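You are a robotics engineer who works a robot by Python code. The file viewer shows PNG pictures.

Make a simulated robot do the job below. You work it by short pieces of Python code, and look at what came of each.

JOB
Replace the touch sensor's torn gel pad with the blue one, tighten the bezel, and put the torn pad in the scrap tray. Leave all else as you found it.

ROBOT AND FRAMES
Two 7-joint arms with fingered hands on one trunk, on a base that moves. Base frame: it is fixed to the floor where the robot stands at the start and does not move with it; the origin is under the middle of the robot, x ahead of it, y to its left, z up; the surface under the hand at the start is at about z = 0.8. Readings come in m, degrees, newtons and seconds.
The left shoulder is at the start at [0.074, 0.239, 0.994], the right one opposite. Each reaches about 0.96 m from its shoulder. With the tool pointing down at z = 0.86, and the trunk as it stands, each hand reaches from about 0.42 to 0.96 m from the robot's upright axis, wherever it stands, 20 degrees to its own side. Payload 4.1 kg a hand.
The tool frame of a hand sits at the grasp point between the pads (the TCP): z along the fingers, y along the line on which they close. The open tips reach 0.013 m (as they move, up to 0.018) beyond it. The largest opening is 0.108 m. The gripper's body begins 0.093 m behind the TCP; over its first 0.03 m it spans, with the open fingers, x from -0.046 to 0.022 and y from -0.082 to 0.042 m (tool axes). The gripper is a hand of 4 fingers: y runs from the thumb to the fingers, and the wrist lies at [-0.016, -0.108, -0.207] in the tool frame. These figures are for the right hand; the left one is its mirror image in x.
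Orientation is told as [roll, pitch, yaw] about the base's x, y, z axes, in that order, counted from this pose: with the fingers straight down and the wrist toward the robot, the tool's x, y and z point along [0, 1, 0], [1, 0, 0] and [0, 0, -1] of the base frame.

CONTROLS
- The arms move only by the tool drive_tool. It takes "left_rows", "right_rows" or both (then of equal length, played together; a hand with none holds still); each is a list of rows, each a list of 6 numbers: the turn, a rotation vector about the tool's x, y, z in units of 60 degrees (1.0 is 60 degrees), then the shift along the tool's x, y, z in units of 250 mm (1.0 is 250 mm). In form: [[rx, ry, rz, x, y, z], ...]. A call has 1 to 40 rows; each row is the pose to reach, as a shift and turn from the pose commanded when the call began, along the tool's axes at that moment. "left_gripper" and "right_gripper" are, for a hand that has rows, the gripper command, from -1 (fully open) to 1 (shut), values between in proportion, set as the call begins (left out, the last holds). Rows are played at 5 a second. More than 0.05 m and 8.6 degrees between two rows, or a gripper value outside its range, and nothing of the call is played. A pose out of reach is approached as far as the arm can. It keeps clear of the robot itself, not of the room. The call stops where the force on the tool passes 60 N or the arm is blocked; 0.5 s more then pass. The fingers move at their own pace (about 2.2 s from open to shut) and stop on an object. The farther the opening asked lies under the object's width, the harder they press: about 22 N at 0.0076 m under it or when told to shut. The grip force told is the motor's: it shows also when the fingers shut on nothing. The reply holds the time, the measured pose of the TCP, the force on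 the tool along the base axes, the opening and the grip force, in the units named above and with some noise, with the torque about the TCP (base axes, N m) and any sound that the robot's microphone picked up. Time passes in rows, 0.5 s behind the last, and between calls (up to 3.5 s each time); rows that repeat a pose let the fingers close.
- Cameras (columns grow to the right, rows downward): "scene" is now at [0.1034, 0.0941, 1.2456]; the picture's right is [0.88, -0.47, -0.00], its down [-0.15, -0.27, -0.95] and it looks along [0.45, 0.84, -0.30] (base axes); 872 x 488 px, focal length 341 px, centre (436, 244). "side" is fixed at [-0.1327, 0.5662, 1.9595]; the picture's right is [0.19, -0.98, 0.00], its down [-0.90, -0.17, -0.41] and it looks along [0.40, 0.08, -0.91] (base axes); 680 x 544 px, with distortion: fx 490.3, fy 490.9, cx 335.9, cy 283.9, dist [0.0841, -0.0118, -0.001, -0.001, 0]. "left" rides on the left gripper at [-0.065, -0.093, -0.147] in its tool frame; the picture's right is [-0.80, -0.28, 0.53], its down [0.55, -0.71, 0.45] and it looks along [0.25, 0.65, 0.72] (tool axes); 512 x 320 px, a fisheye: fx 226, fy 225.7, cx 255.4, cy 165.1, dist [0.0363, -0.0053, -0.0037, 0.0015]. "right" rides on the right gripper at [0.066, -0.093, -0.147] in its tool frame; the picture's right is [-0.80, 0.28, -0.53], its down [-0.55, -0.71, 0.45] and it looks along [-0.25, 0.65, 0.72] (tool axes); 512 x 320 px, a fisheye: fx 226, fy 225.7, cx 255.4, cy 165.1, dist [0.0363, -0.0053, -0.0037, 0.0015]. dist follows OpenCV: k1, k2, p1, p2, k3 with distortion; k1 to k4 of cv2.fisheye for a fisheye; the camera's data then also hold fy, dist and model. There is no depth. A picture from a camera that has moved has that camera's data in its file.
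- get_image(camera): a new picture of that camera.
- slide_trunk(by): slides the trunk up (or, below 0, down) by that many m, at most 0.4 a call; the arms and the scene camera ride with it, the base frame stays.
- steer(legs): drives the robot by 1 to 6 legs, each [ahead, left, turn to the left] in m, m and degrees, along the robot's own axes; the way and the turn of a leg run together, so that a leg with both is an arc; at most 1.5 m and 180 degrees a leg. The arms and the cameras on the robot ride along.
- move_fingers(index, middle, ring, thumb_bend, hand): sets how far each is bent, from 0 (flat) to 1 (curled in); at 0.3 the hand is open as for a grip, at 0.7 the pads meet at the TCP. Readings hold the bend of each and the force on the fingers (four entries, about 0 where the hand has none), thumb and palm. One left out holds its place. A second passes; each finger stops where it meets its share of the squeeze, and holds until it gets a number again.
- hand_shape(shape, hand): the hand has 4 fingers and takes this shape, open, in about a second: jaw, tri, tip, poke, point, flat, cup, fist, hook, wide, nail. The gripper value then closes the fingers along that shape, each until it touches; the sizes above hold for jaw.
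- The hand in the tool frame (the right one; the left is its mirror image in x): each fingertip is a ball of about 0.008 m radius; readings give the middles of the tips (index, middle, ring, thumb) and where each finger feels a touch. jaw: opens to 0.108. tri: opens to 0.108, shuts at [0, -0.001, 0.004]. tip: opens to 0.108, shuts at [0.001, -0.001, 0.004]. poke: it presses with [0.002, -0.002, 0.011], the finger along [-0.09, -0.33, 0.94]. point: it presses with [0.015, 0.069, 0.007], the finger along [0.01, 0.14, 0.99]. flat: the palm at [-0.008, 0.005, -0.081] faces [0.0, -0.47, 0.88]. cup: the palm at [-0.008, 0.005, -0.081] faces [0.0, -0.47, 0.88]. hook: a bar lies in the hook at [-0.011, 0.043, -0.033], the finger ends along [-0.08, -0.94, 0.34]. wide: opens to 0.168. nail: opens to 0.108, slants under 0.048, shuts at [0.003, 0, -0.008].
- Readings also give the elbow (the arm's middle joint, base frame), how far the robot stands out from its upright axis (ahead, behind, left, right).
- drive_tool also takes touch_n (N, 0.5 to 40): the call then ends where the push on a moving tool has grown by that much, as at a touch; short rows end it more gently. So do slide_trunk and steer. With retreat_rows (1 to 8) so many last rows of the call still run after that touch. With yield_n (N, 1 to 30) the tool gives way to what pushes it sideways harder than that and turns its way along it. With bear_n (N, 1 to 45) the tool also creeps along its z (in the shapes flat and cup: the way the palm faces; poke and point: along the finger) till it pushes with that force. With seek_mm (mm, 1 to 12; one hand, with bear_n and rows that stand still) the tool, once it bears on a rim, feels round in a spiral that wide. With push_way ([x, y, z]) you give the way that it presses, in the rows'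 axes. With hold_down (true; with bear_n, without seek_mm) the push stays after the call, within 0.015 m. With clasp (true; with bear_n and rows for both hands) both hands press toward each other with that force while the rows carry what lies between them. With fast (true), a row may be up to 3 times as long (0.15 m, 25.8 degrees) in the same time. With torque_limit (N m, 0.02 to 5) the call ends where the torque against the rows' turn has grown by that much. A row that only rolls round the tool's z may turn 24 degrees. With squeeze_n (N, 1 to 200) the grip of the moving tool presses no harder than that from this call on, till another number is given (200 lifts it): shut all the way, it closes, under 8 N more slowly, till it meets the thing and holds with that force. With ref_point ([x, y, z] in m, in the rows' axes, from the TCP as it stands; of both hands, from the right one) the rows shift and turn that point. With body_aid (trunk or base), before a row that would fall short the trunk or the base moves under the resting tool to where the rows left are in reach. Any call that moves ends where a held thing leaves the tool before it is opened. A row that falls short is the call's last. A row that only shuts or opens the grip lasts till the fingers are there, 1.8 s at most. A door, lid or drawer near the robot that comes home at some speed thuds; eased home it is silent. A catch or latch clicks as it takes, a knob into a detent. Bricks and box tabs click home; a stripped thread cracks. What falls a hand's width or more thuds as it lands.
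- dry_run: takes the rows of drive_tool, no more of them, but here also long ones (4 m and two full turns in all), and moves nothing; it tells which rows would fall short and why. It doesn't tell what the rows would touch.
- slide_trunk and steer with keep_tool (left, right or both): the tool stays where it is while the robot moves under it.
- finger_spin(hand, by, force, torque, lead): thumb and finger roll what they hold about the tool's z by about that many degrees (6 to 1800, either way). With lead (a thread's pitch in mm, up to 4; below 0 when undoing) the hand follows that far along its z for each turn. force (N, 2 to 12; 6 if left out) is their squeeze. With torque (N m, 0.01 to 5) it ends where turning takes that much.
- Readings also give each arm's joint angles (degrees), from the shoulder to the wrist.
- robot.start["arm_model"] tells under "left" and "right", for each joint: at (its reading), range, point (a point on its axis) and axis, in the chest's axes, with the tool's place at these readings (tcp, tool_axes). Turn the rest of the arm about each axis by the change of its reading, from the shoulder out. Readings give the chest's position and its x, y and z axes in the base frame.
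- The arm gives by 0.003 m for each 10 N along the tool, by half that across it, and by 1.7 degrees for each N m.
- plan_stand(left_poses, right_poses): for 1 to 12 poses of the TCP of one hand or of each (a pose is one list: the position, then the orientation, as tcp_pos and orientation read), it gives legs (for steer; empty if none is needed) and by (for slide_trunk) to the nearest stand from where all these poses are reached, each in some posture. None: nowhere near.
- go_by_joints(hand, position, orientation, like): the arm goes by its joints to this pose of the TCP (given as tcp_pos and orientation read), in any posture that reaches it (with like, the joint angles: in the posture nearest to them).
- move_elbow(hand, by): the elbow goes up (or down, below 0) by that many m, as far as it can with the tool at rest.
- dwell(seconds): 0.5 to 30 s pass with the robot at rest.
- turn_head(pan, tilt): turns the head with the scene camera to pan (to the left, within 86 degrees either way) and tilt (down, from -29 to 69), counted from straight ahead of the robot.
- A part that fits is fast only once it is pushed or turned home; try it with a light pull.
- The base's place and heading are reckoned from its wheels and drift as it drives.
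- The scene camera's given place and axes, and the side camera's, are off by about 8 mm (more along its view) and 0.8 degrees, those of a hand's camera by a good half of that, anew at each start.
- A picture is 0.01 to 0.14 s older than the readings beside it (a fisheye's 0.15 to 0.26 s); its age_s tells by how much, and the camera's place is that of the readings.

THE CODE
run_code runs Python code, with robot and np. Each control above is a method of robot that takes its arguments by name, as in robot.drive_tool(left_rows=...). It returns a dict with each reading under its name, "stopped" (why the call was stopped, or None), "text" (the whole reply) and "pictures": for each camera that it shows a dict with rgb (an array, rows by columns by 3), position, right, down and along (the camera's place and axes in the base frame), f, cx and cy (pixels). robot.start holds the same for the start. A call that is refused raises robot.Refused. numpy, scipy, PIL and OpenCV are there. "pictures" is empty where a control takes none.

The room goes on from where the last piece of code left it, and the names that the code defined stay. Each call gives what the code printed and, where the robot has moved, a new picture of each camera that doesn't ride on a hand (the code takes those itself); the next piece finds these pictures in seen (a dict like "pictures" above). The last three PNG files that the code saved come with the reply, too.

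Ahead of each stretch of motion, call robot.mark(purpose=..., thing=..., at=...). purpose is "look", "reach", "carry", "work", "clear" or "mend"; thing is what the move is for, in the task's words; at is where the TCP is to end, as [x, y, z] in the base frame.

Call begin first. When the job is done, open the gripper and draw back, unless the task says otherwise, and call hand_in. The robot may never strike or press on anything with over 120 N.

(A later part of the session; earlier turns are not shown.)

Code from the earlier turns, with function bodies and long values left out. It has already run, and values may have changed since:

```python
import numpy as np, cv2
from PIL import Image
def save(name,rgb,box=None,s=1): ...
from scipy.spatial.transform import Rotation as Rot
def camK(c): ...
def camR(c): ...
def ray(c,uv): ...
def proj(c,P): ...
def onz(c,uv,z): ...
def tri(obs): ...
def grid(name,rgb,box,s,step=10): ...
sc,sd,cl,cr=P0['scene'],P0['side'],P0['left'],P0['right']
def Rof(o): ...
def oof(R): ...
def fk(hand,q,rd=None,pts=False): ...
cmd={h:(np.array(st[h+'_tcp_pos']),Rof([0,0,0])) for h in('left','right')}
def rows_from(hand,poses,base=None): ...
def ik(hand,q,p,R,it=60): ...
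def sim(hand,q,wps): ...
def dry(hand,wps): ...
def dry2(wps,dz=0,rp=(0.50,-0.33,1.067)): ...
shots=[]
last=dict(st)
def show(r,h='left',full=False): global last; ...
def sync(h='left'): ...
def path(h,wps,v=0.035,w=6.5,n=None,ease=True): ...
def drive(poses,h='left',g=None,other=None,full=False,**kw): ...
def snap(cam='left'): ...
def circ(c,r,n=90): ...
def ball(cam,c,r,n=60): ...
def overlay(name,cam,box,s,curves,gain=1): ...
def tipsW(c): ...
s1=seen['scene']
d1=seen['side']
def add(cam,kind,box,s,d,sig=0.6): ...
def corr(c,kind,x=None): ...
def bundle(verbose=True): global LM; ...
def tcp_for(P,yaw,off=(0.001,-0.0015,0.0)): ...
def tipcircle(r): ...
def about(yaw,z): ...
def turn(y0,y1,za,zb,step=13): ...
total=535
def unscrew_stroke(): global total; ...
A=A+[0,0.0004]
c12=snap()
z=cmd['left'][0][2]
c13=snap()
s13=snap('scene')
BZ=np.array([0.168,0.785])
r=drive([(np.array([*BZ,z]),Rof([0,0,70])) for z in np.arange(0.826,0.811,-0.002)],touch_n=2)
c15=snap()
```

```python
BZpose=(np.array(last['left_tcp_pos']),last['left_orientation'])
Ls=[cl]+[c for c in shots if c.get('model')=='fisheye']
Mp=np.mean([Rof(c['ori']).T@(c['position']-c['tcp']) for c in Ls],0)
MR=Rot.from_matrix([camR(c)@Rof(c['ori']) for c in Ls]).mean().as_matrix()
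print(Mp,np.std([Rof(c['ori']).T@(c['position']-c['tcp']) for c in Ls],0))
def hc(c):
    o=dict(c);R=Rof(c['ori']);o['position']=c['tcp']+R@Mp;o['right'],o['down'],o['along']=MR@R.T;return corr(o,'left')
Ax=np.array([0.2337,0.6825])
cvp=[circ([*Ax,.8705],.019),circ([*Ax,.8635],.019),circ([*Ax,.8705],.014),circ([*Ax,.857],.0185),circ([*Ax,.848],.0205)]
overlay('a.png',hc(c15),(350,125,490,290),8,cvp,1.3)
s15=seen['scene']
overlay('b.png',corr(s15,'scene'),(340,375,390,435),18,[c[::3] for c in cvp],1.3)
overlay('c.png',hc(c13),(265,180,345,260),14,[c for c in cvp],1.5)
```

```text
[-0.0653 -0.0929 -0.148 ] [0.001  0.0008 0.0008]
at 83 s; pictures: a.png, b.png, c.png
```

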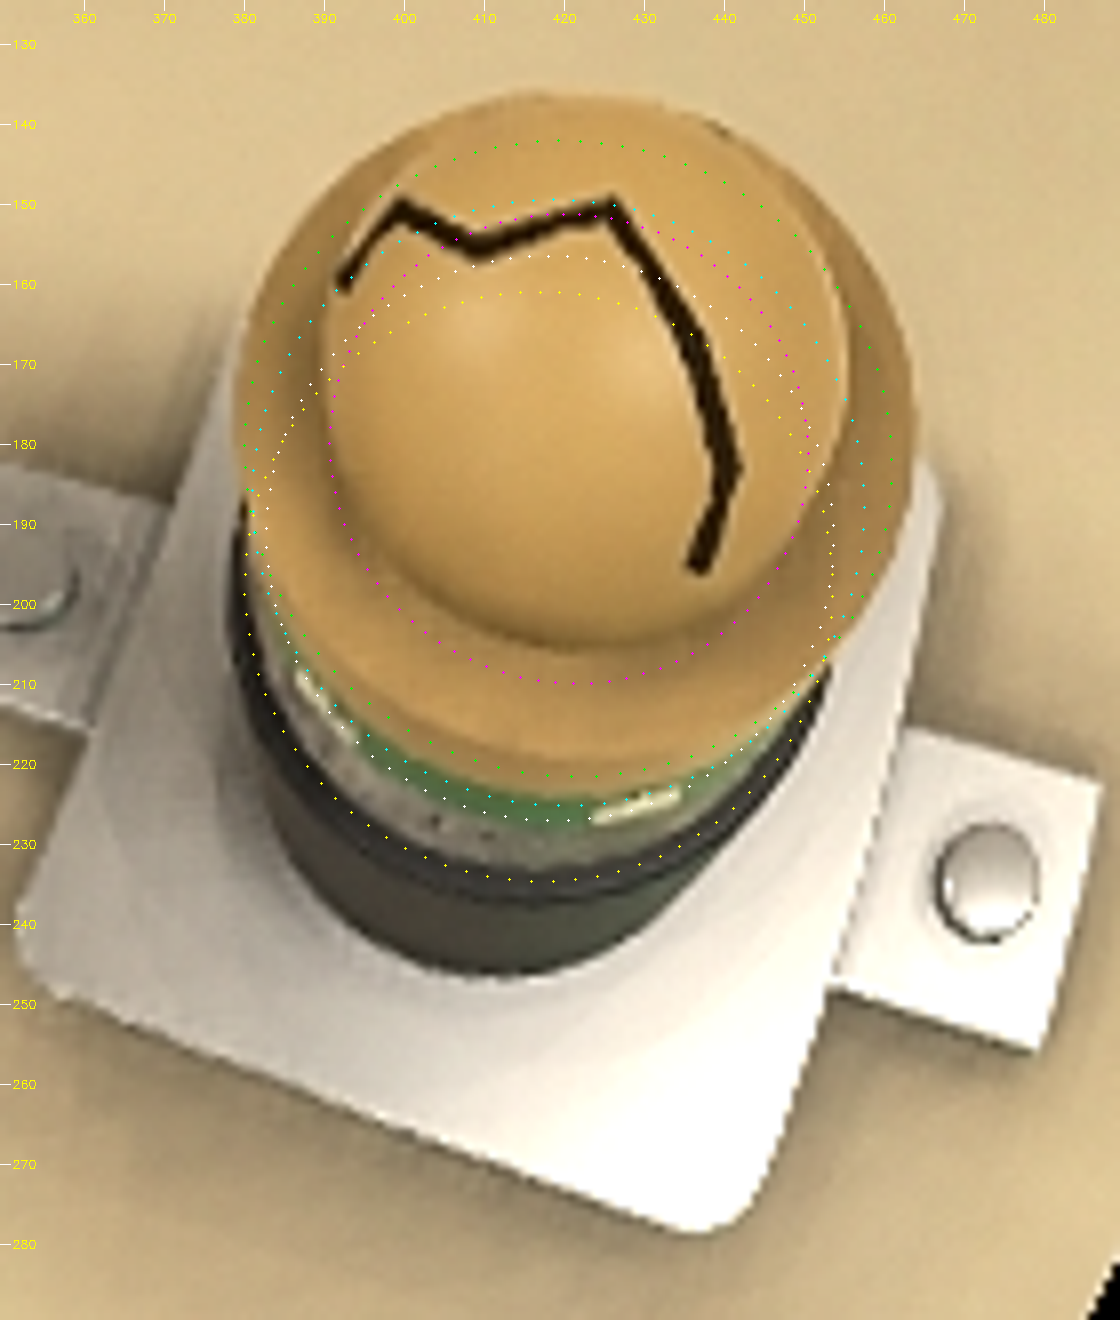

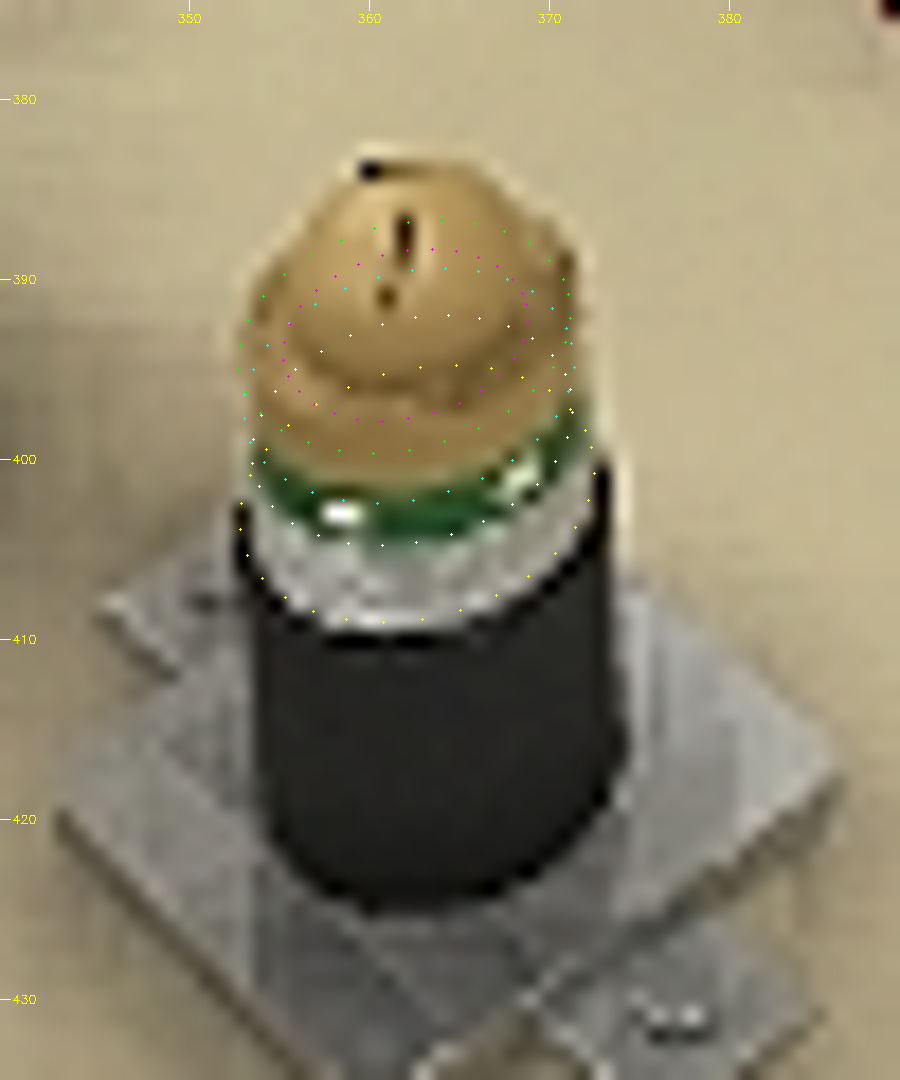

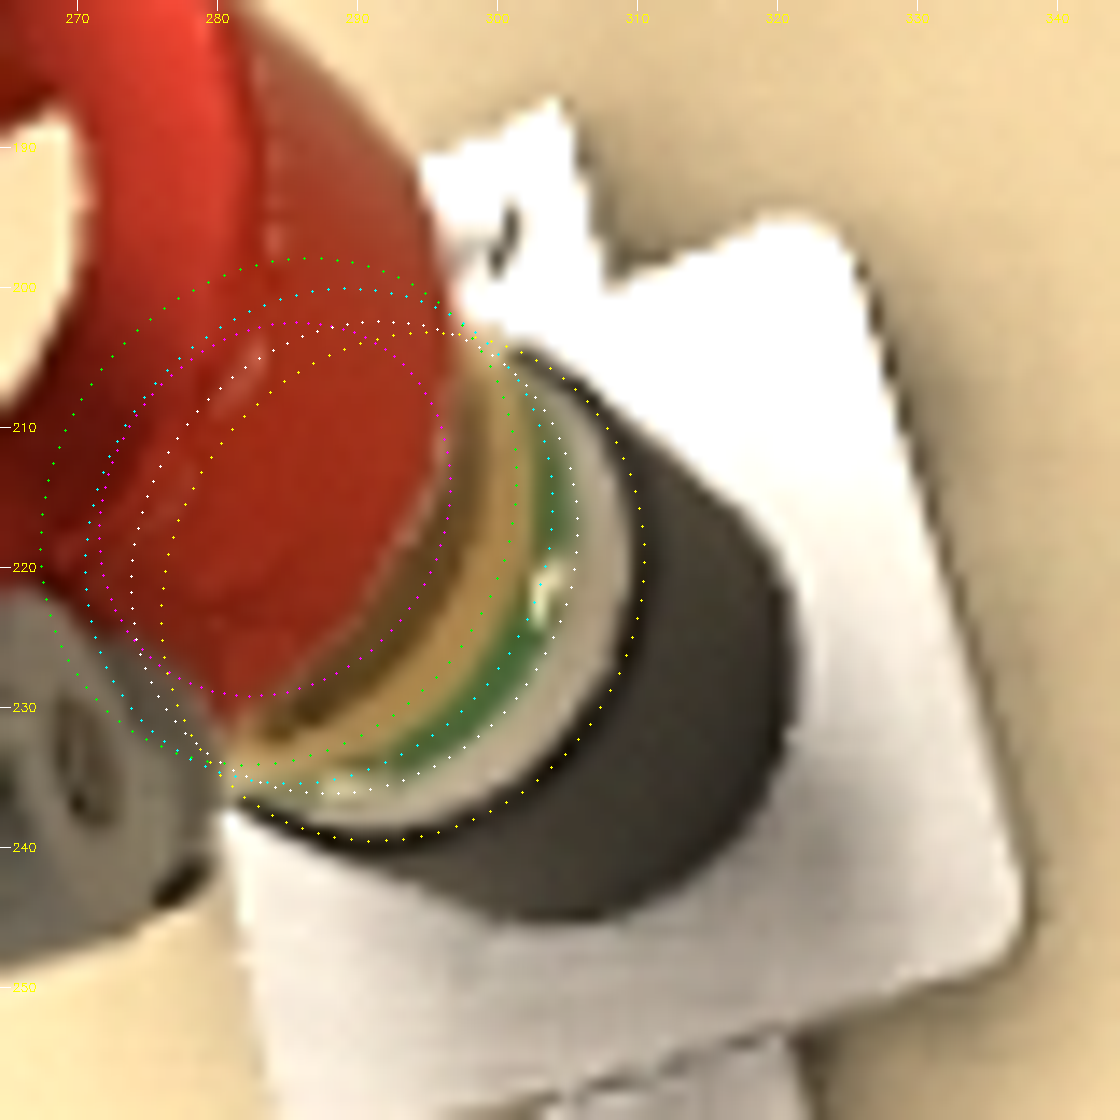

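```python
cmd['left']=(cmd['left'][0],Rof([0.1,-0.2,70]))
A=np.array([0.2337,0.6827])
gp=about(10,0.8765)[0]
robot.mark(purpose='clear',thing='bezel',at=[*BZ,0.87])
p=cmd['left'][0].copy()
drive([cmd['left']]*2,g=-0.12)
robot.mark(purpose='reach',thing='torn gel pad',at=list(gp))
r=drive(path('left',[(p+[0,0,0.035],69),([0.185,0.757,0.908],52),(gp+[-0.006,0.01,0.042],18),(gp+[0,0,0.024],10)],v=0.022,w=6))
c16=snap()
cvp=[circ([*Ax,.874],.0193),circ([*Ax,.8665],.0193),circ([*Ax,.874],.014),circ([*Ax,.858],.0185),circ([*Ax,.848],.0215)]
overlay('a.png',hc(c16),(220,140,340,270),9,cvp+[ball(hc(c16),t,.008) for t in tipsW(c16)[[0,1,3]]],1.3)
overlay('b.png',corr(seen['scene'],'scene'),(310,340,400,435),11,[c[::3] for c in cvp],1.3)
print(cmd['left'][0])
```

```text
t 84.1 stopped: None
   tcp_pos [0.1696, 0.7835, 0.8193]
   orientation [0.1, -0.2, 70.1]
   wrist_force [0.0, 0.5, 0.5]
   wrist_torque [-0.01, 0.02, -0.06]
   gripper_width 0.0613
   gripper_force 0.1
   finger forces [0.0, 0.0, 0.0, 0.1, 0.0, 0.0]
   fingertips [[-0.0091, 0.0382, 0.0042], [0.0086, 0.0382, 0.004], [0.027, -0.008, -0.0603], [0.0044, -0.0393, 0.0022]]
   elbow [-0.1653, 0.5052, 0.981]
   joint angles [-47.6, 46.7, 43.9, 116.6, 34.9, -72.6, 55.5]
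  * left_mean force [-0.13, 0.17, 0.18]
  * right_mean force [0.04, 0.08, 0.03]
  * left joints allow a turn about the tool's z of [220.0, -110.0]
t 87.5 stopped: None
   tcp_pos [0.2345, 0.684, 0.9012]
   orientation [-0.2, 0.1, 10.0]
   wrist_force [0.5, -0.1, -0.6]
   wrist_torque [0.02, 0.01, -0.02]
   gripper_width 0.0613
   gripper_force 0.0
   finger forces [0.0, 0.0, 0.0, 0.0, 0.1, 0.1]
   fingertips [[-0.0091, 0.0382, 0.0042], [0.0086, 0.0382, 0.004], [0.027, -0.008, -0.0603], [0.0044, -0.0393, 0.0022]]
   elbow [-0.165, 0.5243, 1.0132]
   joint angles [-49.8, 51.3, 59.6, 124.5, 78.6, -71.1, -1.4]
  * left joints allow a turn about the tool's z of [190.0, -140.0]
[0.2353 0.6831 0.9005]
at 88 s; pictures: scene, side, a.png, b.png
```

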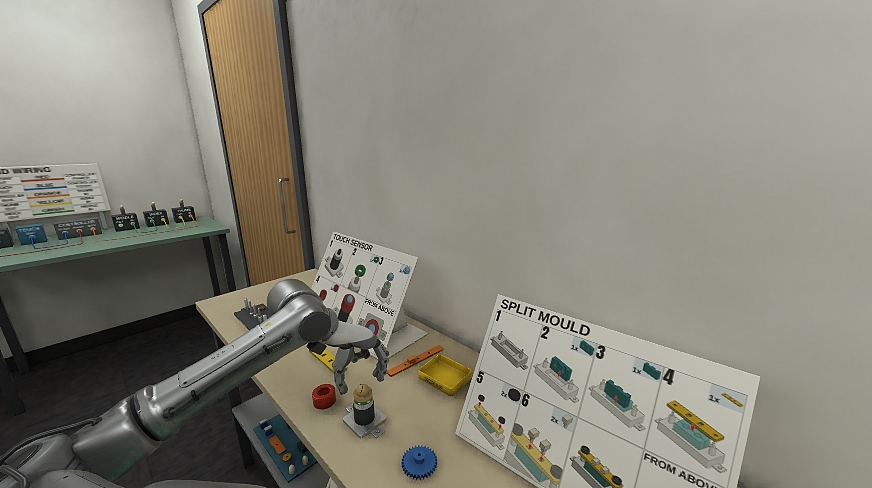

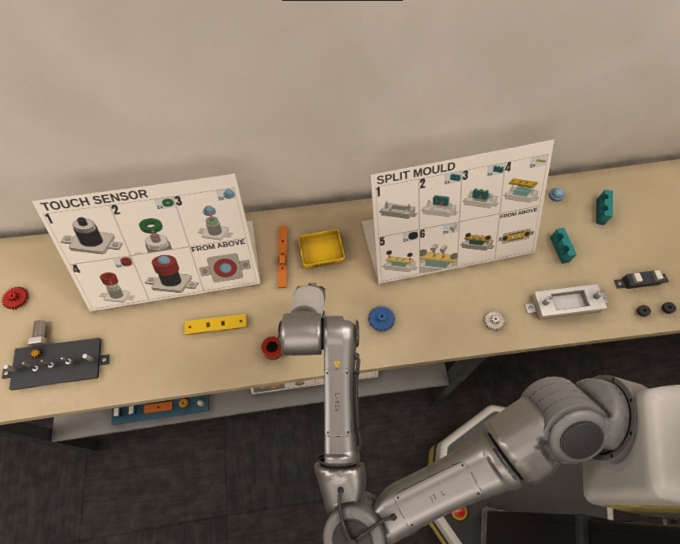

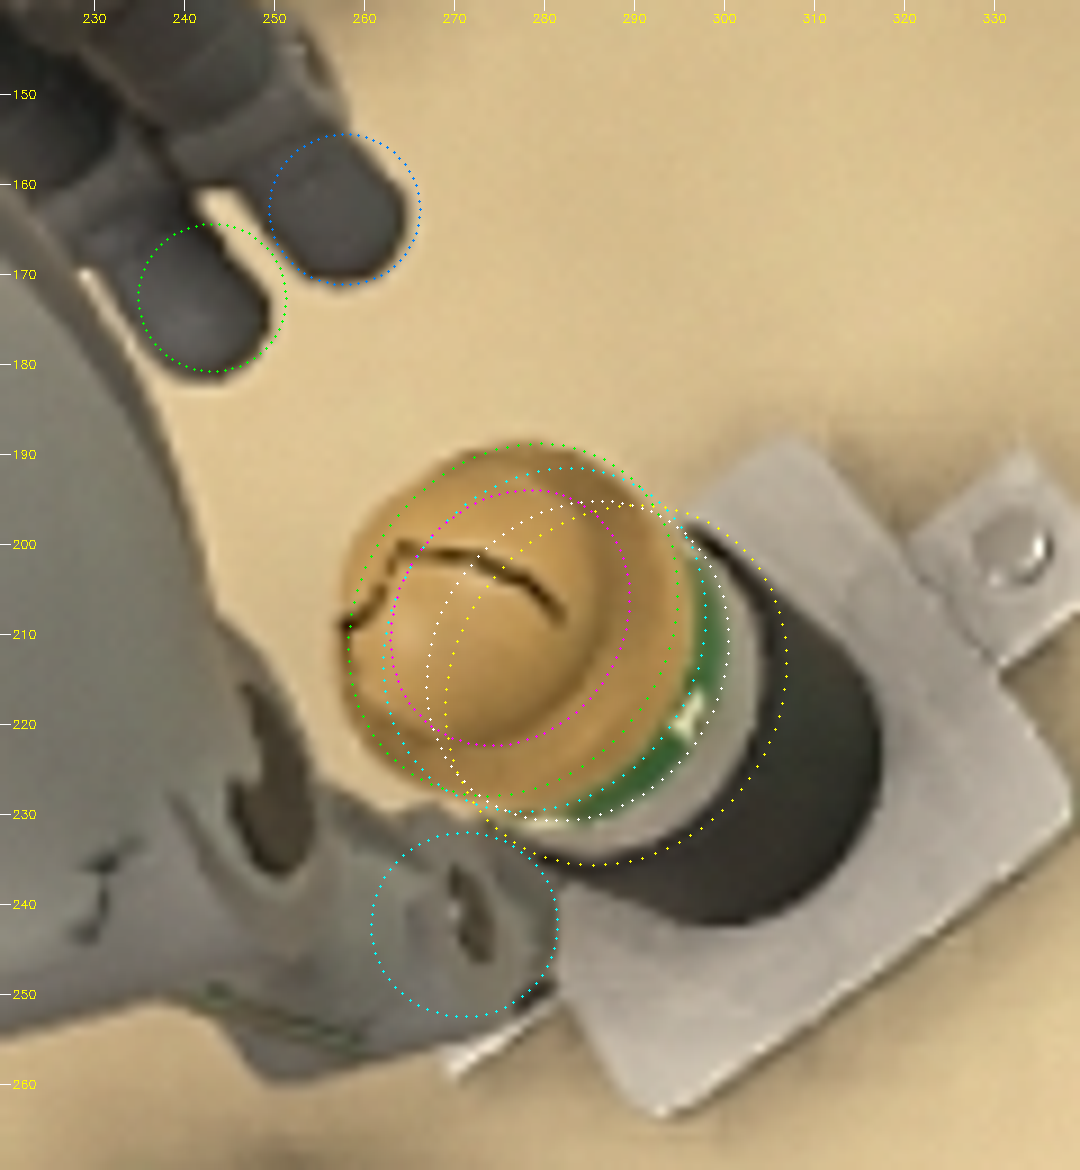

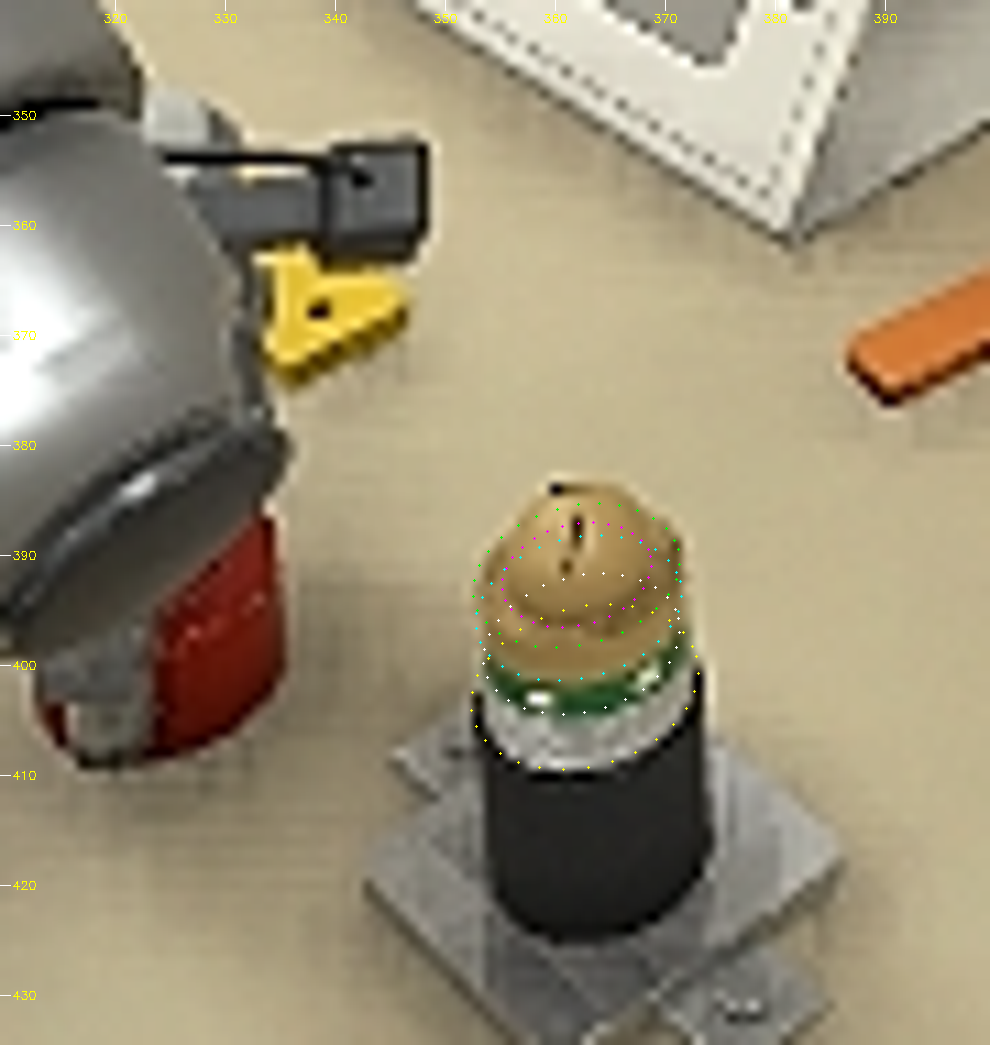

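```python
r=drive([about(10,z) for z in (0.896,0.889,0.882,0.878,0.8758)],g=-0.02)
c17=snap()
r=drive([cmd['left']]*5,g=1,squeeze_n=10)
print(tipcircle(r),cmd['left'][0])
c18=snap();padpose=(np.array(last['left_tcp_pos']),last['left_orientation'],cmd['left'][0].copy())
Image.fromarray(np.hstack([overlay(None,hc(c),(220,150,320,260),7,cvp[:2]+[ball(hc(c),t,.008) for t in tipsW(c)[[0,1,3]]],1.3) for c in (c17,c18)])).save('a.png')
s18=snap('scene')
overlay('b.png',corr(s18,'scene'),(330,355,400,435),13,[],1.3)
```

```text
t 89.0 stopped: None
   tcp_pos [0.2351, 0.6823, 0.8766]
   orientation [-0.2, 0.1, 10.0]
   wrist_force [0.4, -1.0, 0.1]
   wrist_torque [0.04, 0.03, -0.01]
   gripper_width 0.0547
   gripper_force 0.1
   finger forces [0.0, 0.0, 0.0, 0.0, 0.0, 0.0]
   fingertips [[-0.0087, 0.035, 0.0048], [0.0089, 0.0352, 0.0038], [0.027, -0.008, -0.0603], [0.0027, -0.0359, 0.0037]]
   elbow [-0.168, 0.5193, 1.0037]
   joint angles [-48.9, 49.7, 56.1, 124.0, 76.0, -69.3, -2.4]
  * left joints allow a turn about the tool's z of [190.0, -140.0]
t 91.1 stopped: None
   tcp_pos [0.2349, 0.6826, 0.8765]
   orientation [-0.2, 0.2, 10.0]
   wrist_force [0.8, 0.7, -0.3]
   wrist_torque [0.02, 0.04, 0.02]
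   gripper_width 0.0312
   gripper_force 8.2
   finger forces [5.0, 3.1, 0.0, 0.1, 7.5, 0.0]
   fingertips [[-0.0098, 0.0225, 0.0037], [0.0091, 0.0233, 0.0039], [0.0272, -0.0072, -0.0687], [0.0013, -0.0262, 0.0031]]
   elbow [-0.168, 0.5193, 1.0037]
   joint angles [-48.9, 49.7, 56.2, 123.9, 76.1, -69.3, -2.5]
  * left_mean force [0.17, 0.4, -0.06]
  * left_touch [[-0.0084, 0.017, 0.005], [0.0067, 0.0163, 0.0041], None, [0.0015, -0.0198, 0.0027]]
  * right_mean force [-0.23, 0.0, -0.17]
  * left joints allow a turn about the tool's z of [190.0, -140.0]
((array([ 0.0007, -0.0007]), np.float64(0.02547520077298813)), (array([0.2341, 0.6831]), np.float64(0.025473829249560327))) [0.2353 0.6831 0.8758]
at 91 s; pictures: scene, side, a.png, b.png
```

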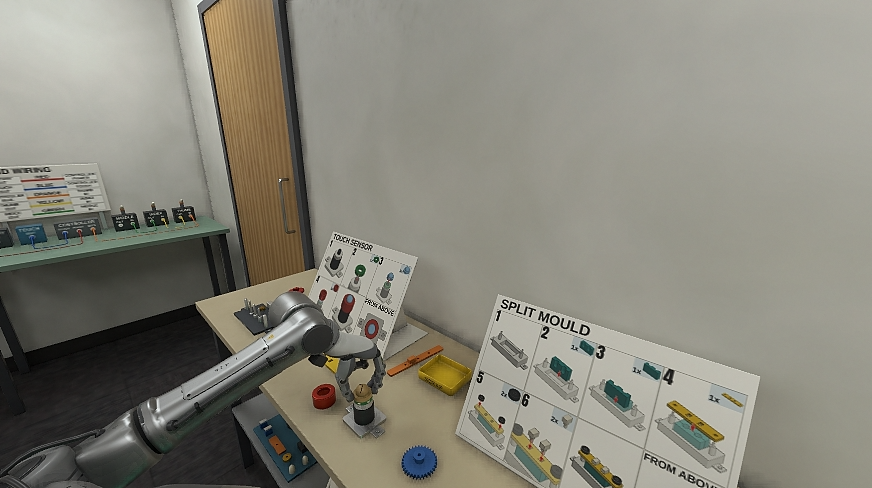

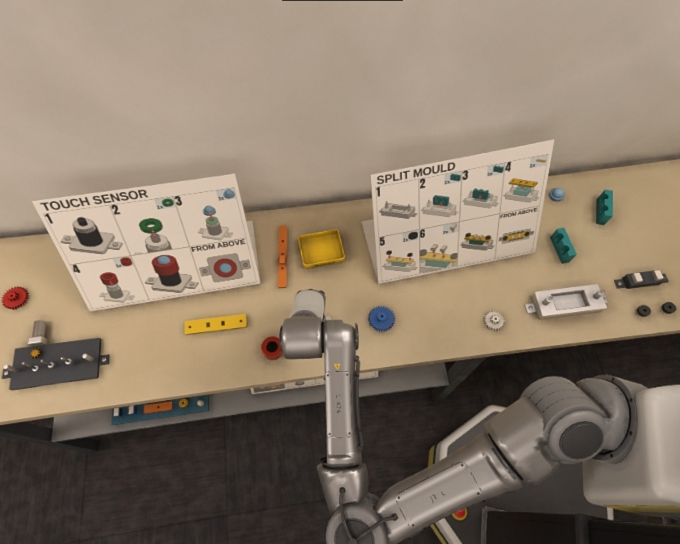

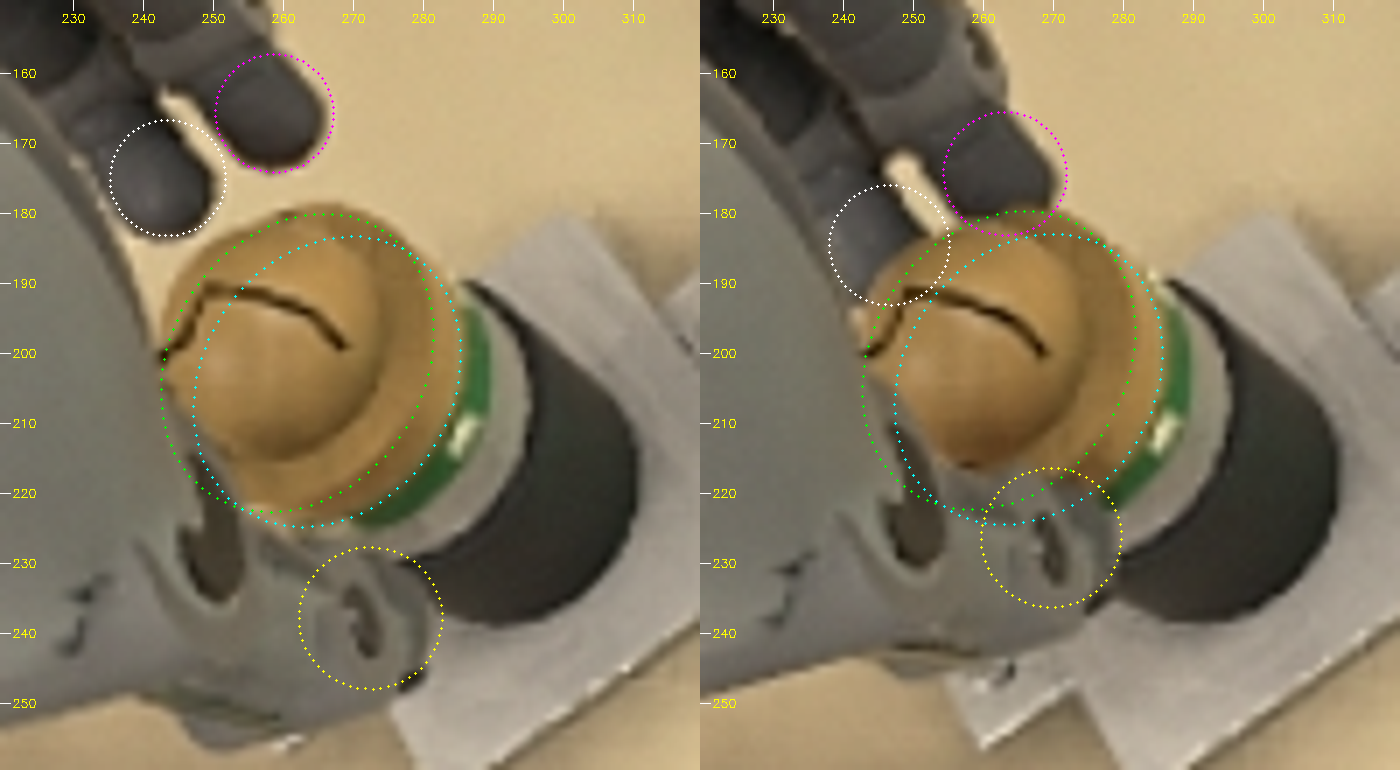

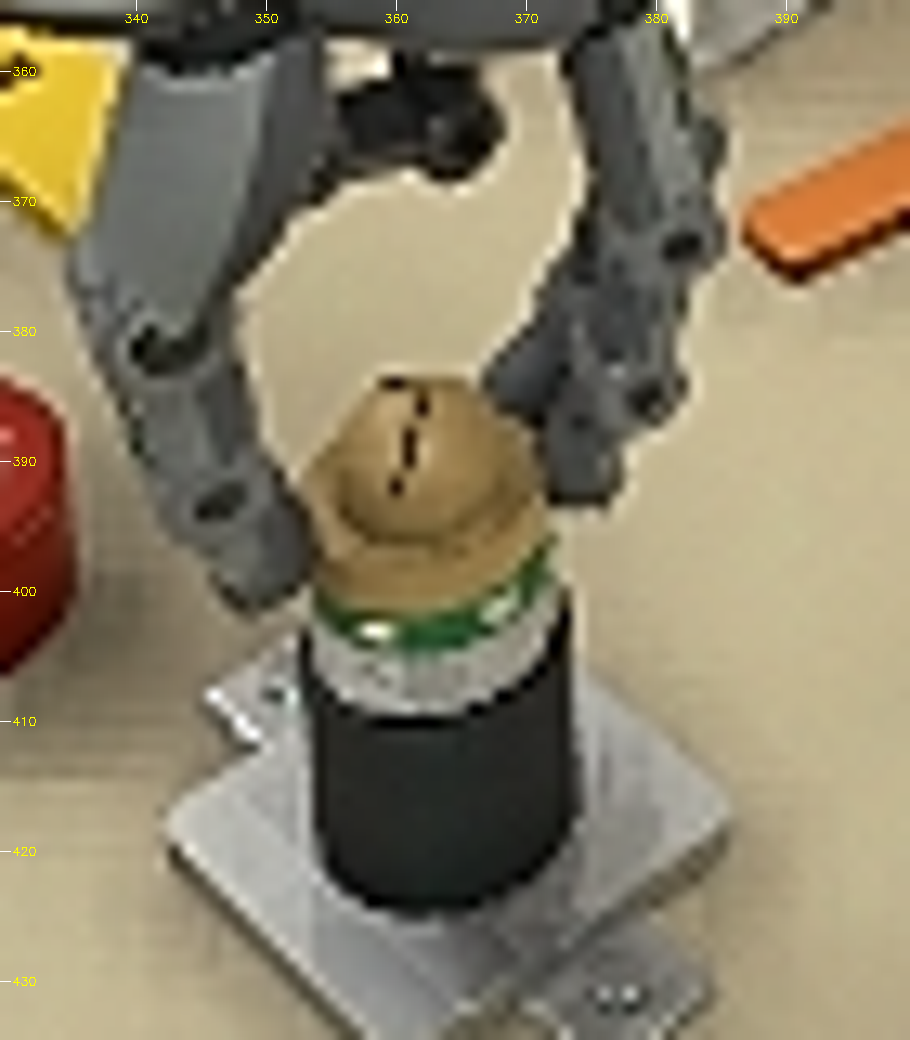

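```python
robot.mark(purpose='carry',thing='torn gel pad',at=[0.455,0.717,0.82])
r=drive([about(10,0.8758+d) for d in (0.001,0.003,0.006,0.01,0.014,0.019,0.024,0.029,0.034)],touch_n=8)
c19=snap();save('a.png',c19['rgb'],(200,140,360,280),7)
s19=snap('scene');overlay('b.png',corr(s19,'scene'),(330,355,400,435),13,[],1.3)
for nm,a,b in [('t1',(298.3,235.5),(438.5,353)),('t2',(338,229),(470.5,368)),('t3',(343.7,256.5),(451,387)),('t4',(304,265),(417.5,367.5))]:
    print(nm,tri([(corr(d1,'side'),a),(corr(s1,'scene'),b)]))
```

```text
t 93.4 stopped: None
   tcp_pos [0.2338, 0.6834, 0.9112]
   orientation [-0.1, 0.2, 10.0]
   wrist_force [0.2, 0.0, -0.4]
   wrist_torque [0.01, 0.0, 0.0]
   gripper_width 0.0311
   gripper_force 9.8
   finger forces [5.6, 3.8, 0.1, 0.0, 9.4, 0.0]
   fingertips [[-0.0104, 0.0224, 0.0059], [0.0091, 0.0233, 0.0039], [0.0272, -0.0039, -0.071], [0.0013, -0.0262, 0.0031]]
   elbow [-0.1678, 0.5264, 1.0186]
   joint angles [-50.3, 51.9, 60.9, 124.8, 79.4, -71.8, -0.8]
  * left_touch [[-0.009, 0.0162, 0.0053], [0.006, 0.0175, 0.0038], None, [0.0011, -0.0199, 0.0027]]
  * left joints allow a turn about the tool's z of [190.0, -140.0]
t1 (array([0.4728, 0.7832, 0.8251]), [0.0013, 0.0013])
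t2 (array([0.5092, 0.6836, 0.8309]), [0.0005, 0.0005])
t3 (array([0.4358, 0.6547, 0.8241]), [0.0004, 0.0004])
t4 (array([0.3924, 0.7497, 0.8285]), [0.0011, 0.0011])
at 93 s; pictures: scene, side, a.png, b.png
```

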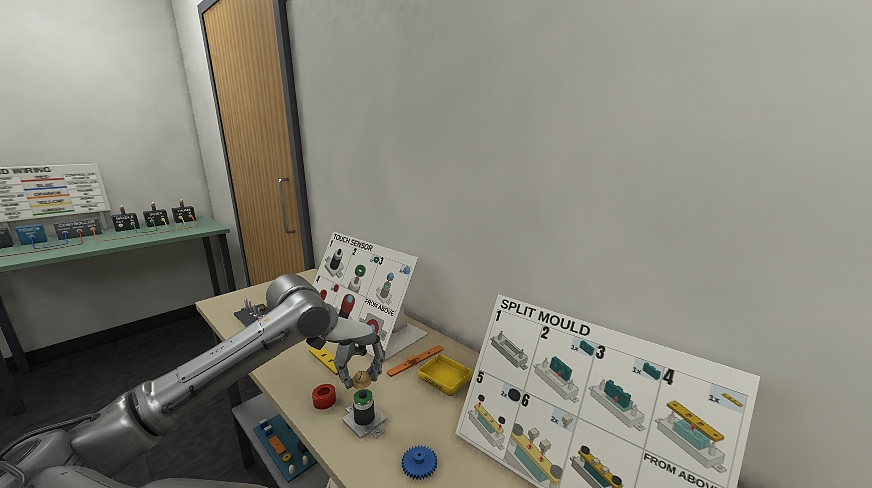

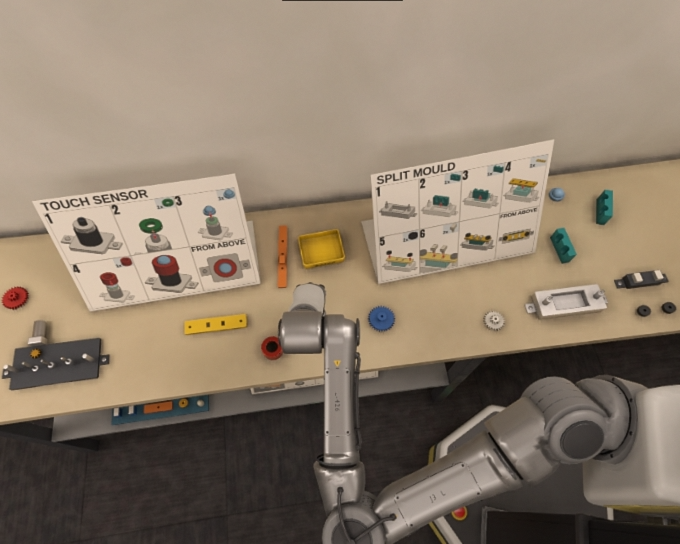

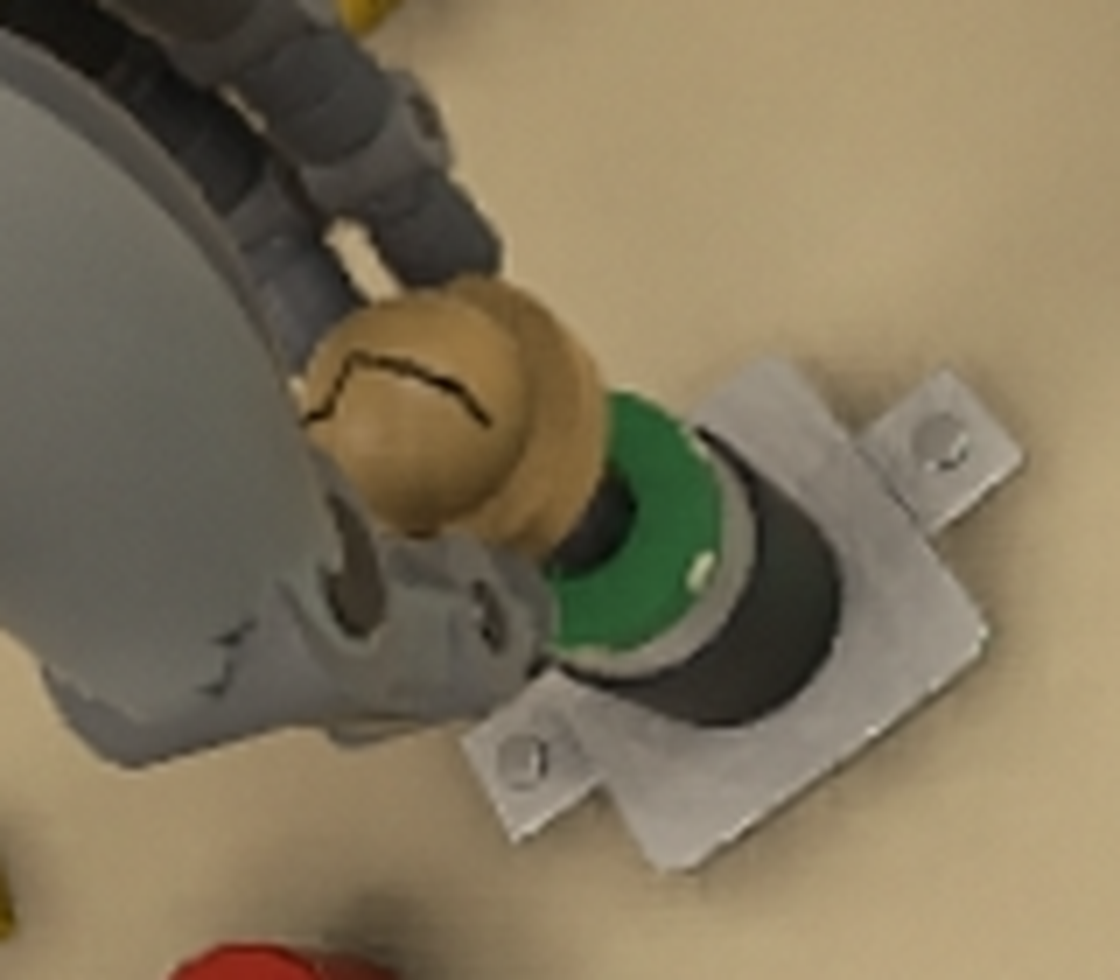

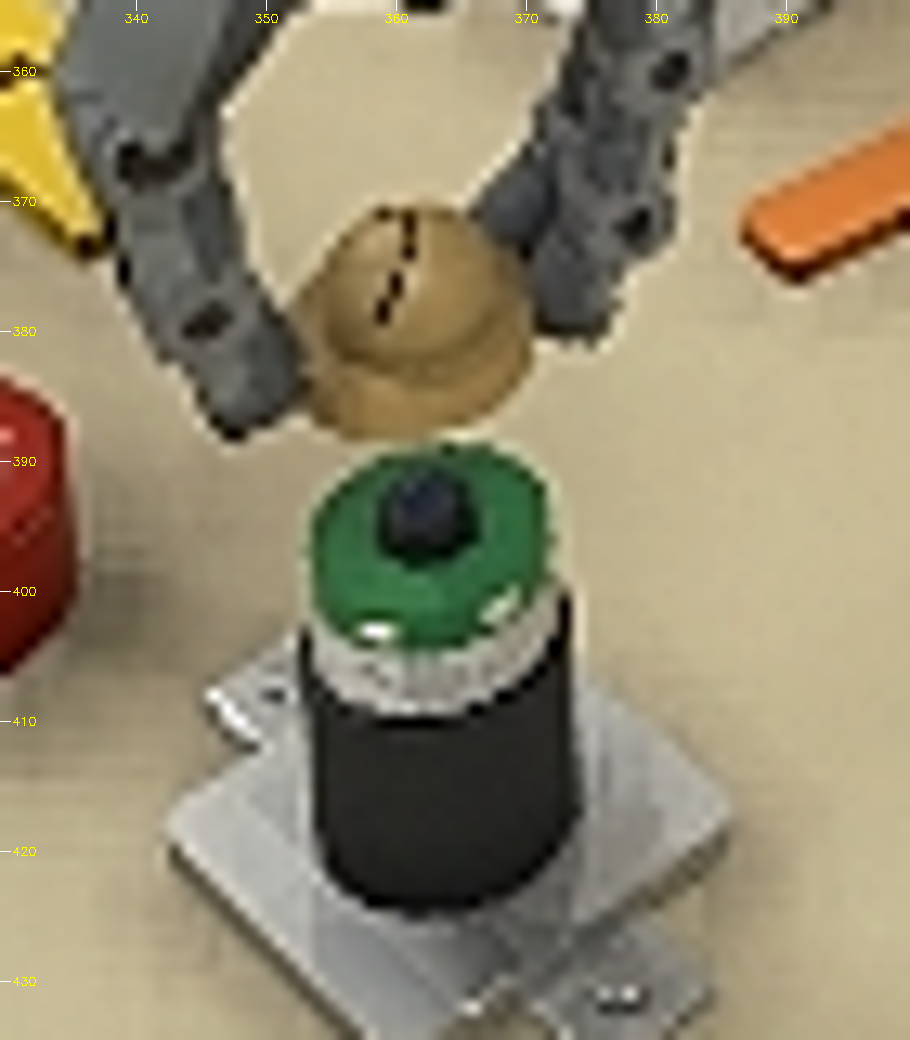

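```python
T=np.array([0.4515,0.7185])
r=drive(path('left',[([0.27,0.688,0.925],2),([0.40,0.71,0.91],-28),([*T,0.862],-37)],v=0.03,w=6))
c20=snap()
tr_=np.array([[0.4728,0.7832,0.827],[0.5092,0.6836,0.827],[0.4358,0.6547,0.827],[0.3924,0.7497,0.827],[0.4728,0.7832,0.827]])
def poly(P,n=25): return np.vstack([np.linspace(a,b,n) for a,b in zip(P[:-1],P[1:])])
overlay('a.png',hc(c20),(180,110,400,320),5,[poly(tr_)],1.3)
s20=snap('scene');overlay('b.png',corr(s20,'scene'),(330,220,520,420),6,[poly(tr_)],1.2)
d20=snap('side');grid('c.png',d20['rgb'],(200,160,400,340),6)
print(fk('left',last['left_joint angles'],last,pts=True)[2:])
```

```text
t 96.0 stopped: None
   tcp_pos [0.4511, 0.7193, 0.8616]
   orientation [-0.3, -0.3, -36.9]
   wrist_force [0.2, 0.7, -0.5]
   wrist_torque [0.0, 0.0, -0.02]
   gripper_width 0.0307
   gripper_force 9.7
   finger forces [5.8, 3.7, 0.0, 0.0, 9.3, 0.0]
   fingertips [[-0.0104, 0.0224, 0.0059], [0.0091, 0.0233, 0.0039], [0.0272, -0.0039, -0.071], [0.0013, -0.0262, 0.0031]]
   elbow [0.0824, 0.6107, 1.0498]
   joint angles [-4.7, 76.0, 18.9, 78.0, 103.6, -78.5, -54.9]
  * left_touch [[-0.0097, 0.0172, 0.0049], [0.0054, 0.0173, 0.004], None, [0.0014, -0.0199, 0.0034]]
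  * left joints allow a turn about the tool's z of [120.0, -210.0]
(array([[0.069 , 0.1653, 1.1354],
       [0.0673, 0.2389, 1.1356],
       [0.0624, 0.3503, 1.1081],
       [0.0816, 0.6134, 1.0517],
       [0.1727, 0.6745, 1.0623],
       [0.3714, 0.7974, 1.0716],
       [0.3981, 0.7773, 1.0279]]), array([[ 0.0003, -0.9549, -0.2969],
       [ 0.9967,  0.0244, -0.0772],
       [ 0.0422, -0.9701,  0.239 ],
       [ 0.2576, -0.2206, -0.9408],
       [-0.9355, -0.3007, -0.1856],
       [ 0.1746, -0.8499,  0.4971],
       [-0.4876,  0.3639,  0.7936]]))
at 96 s; pictures: scene, side, a.png, b.png, c.png
```

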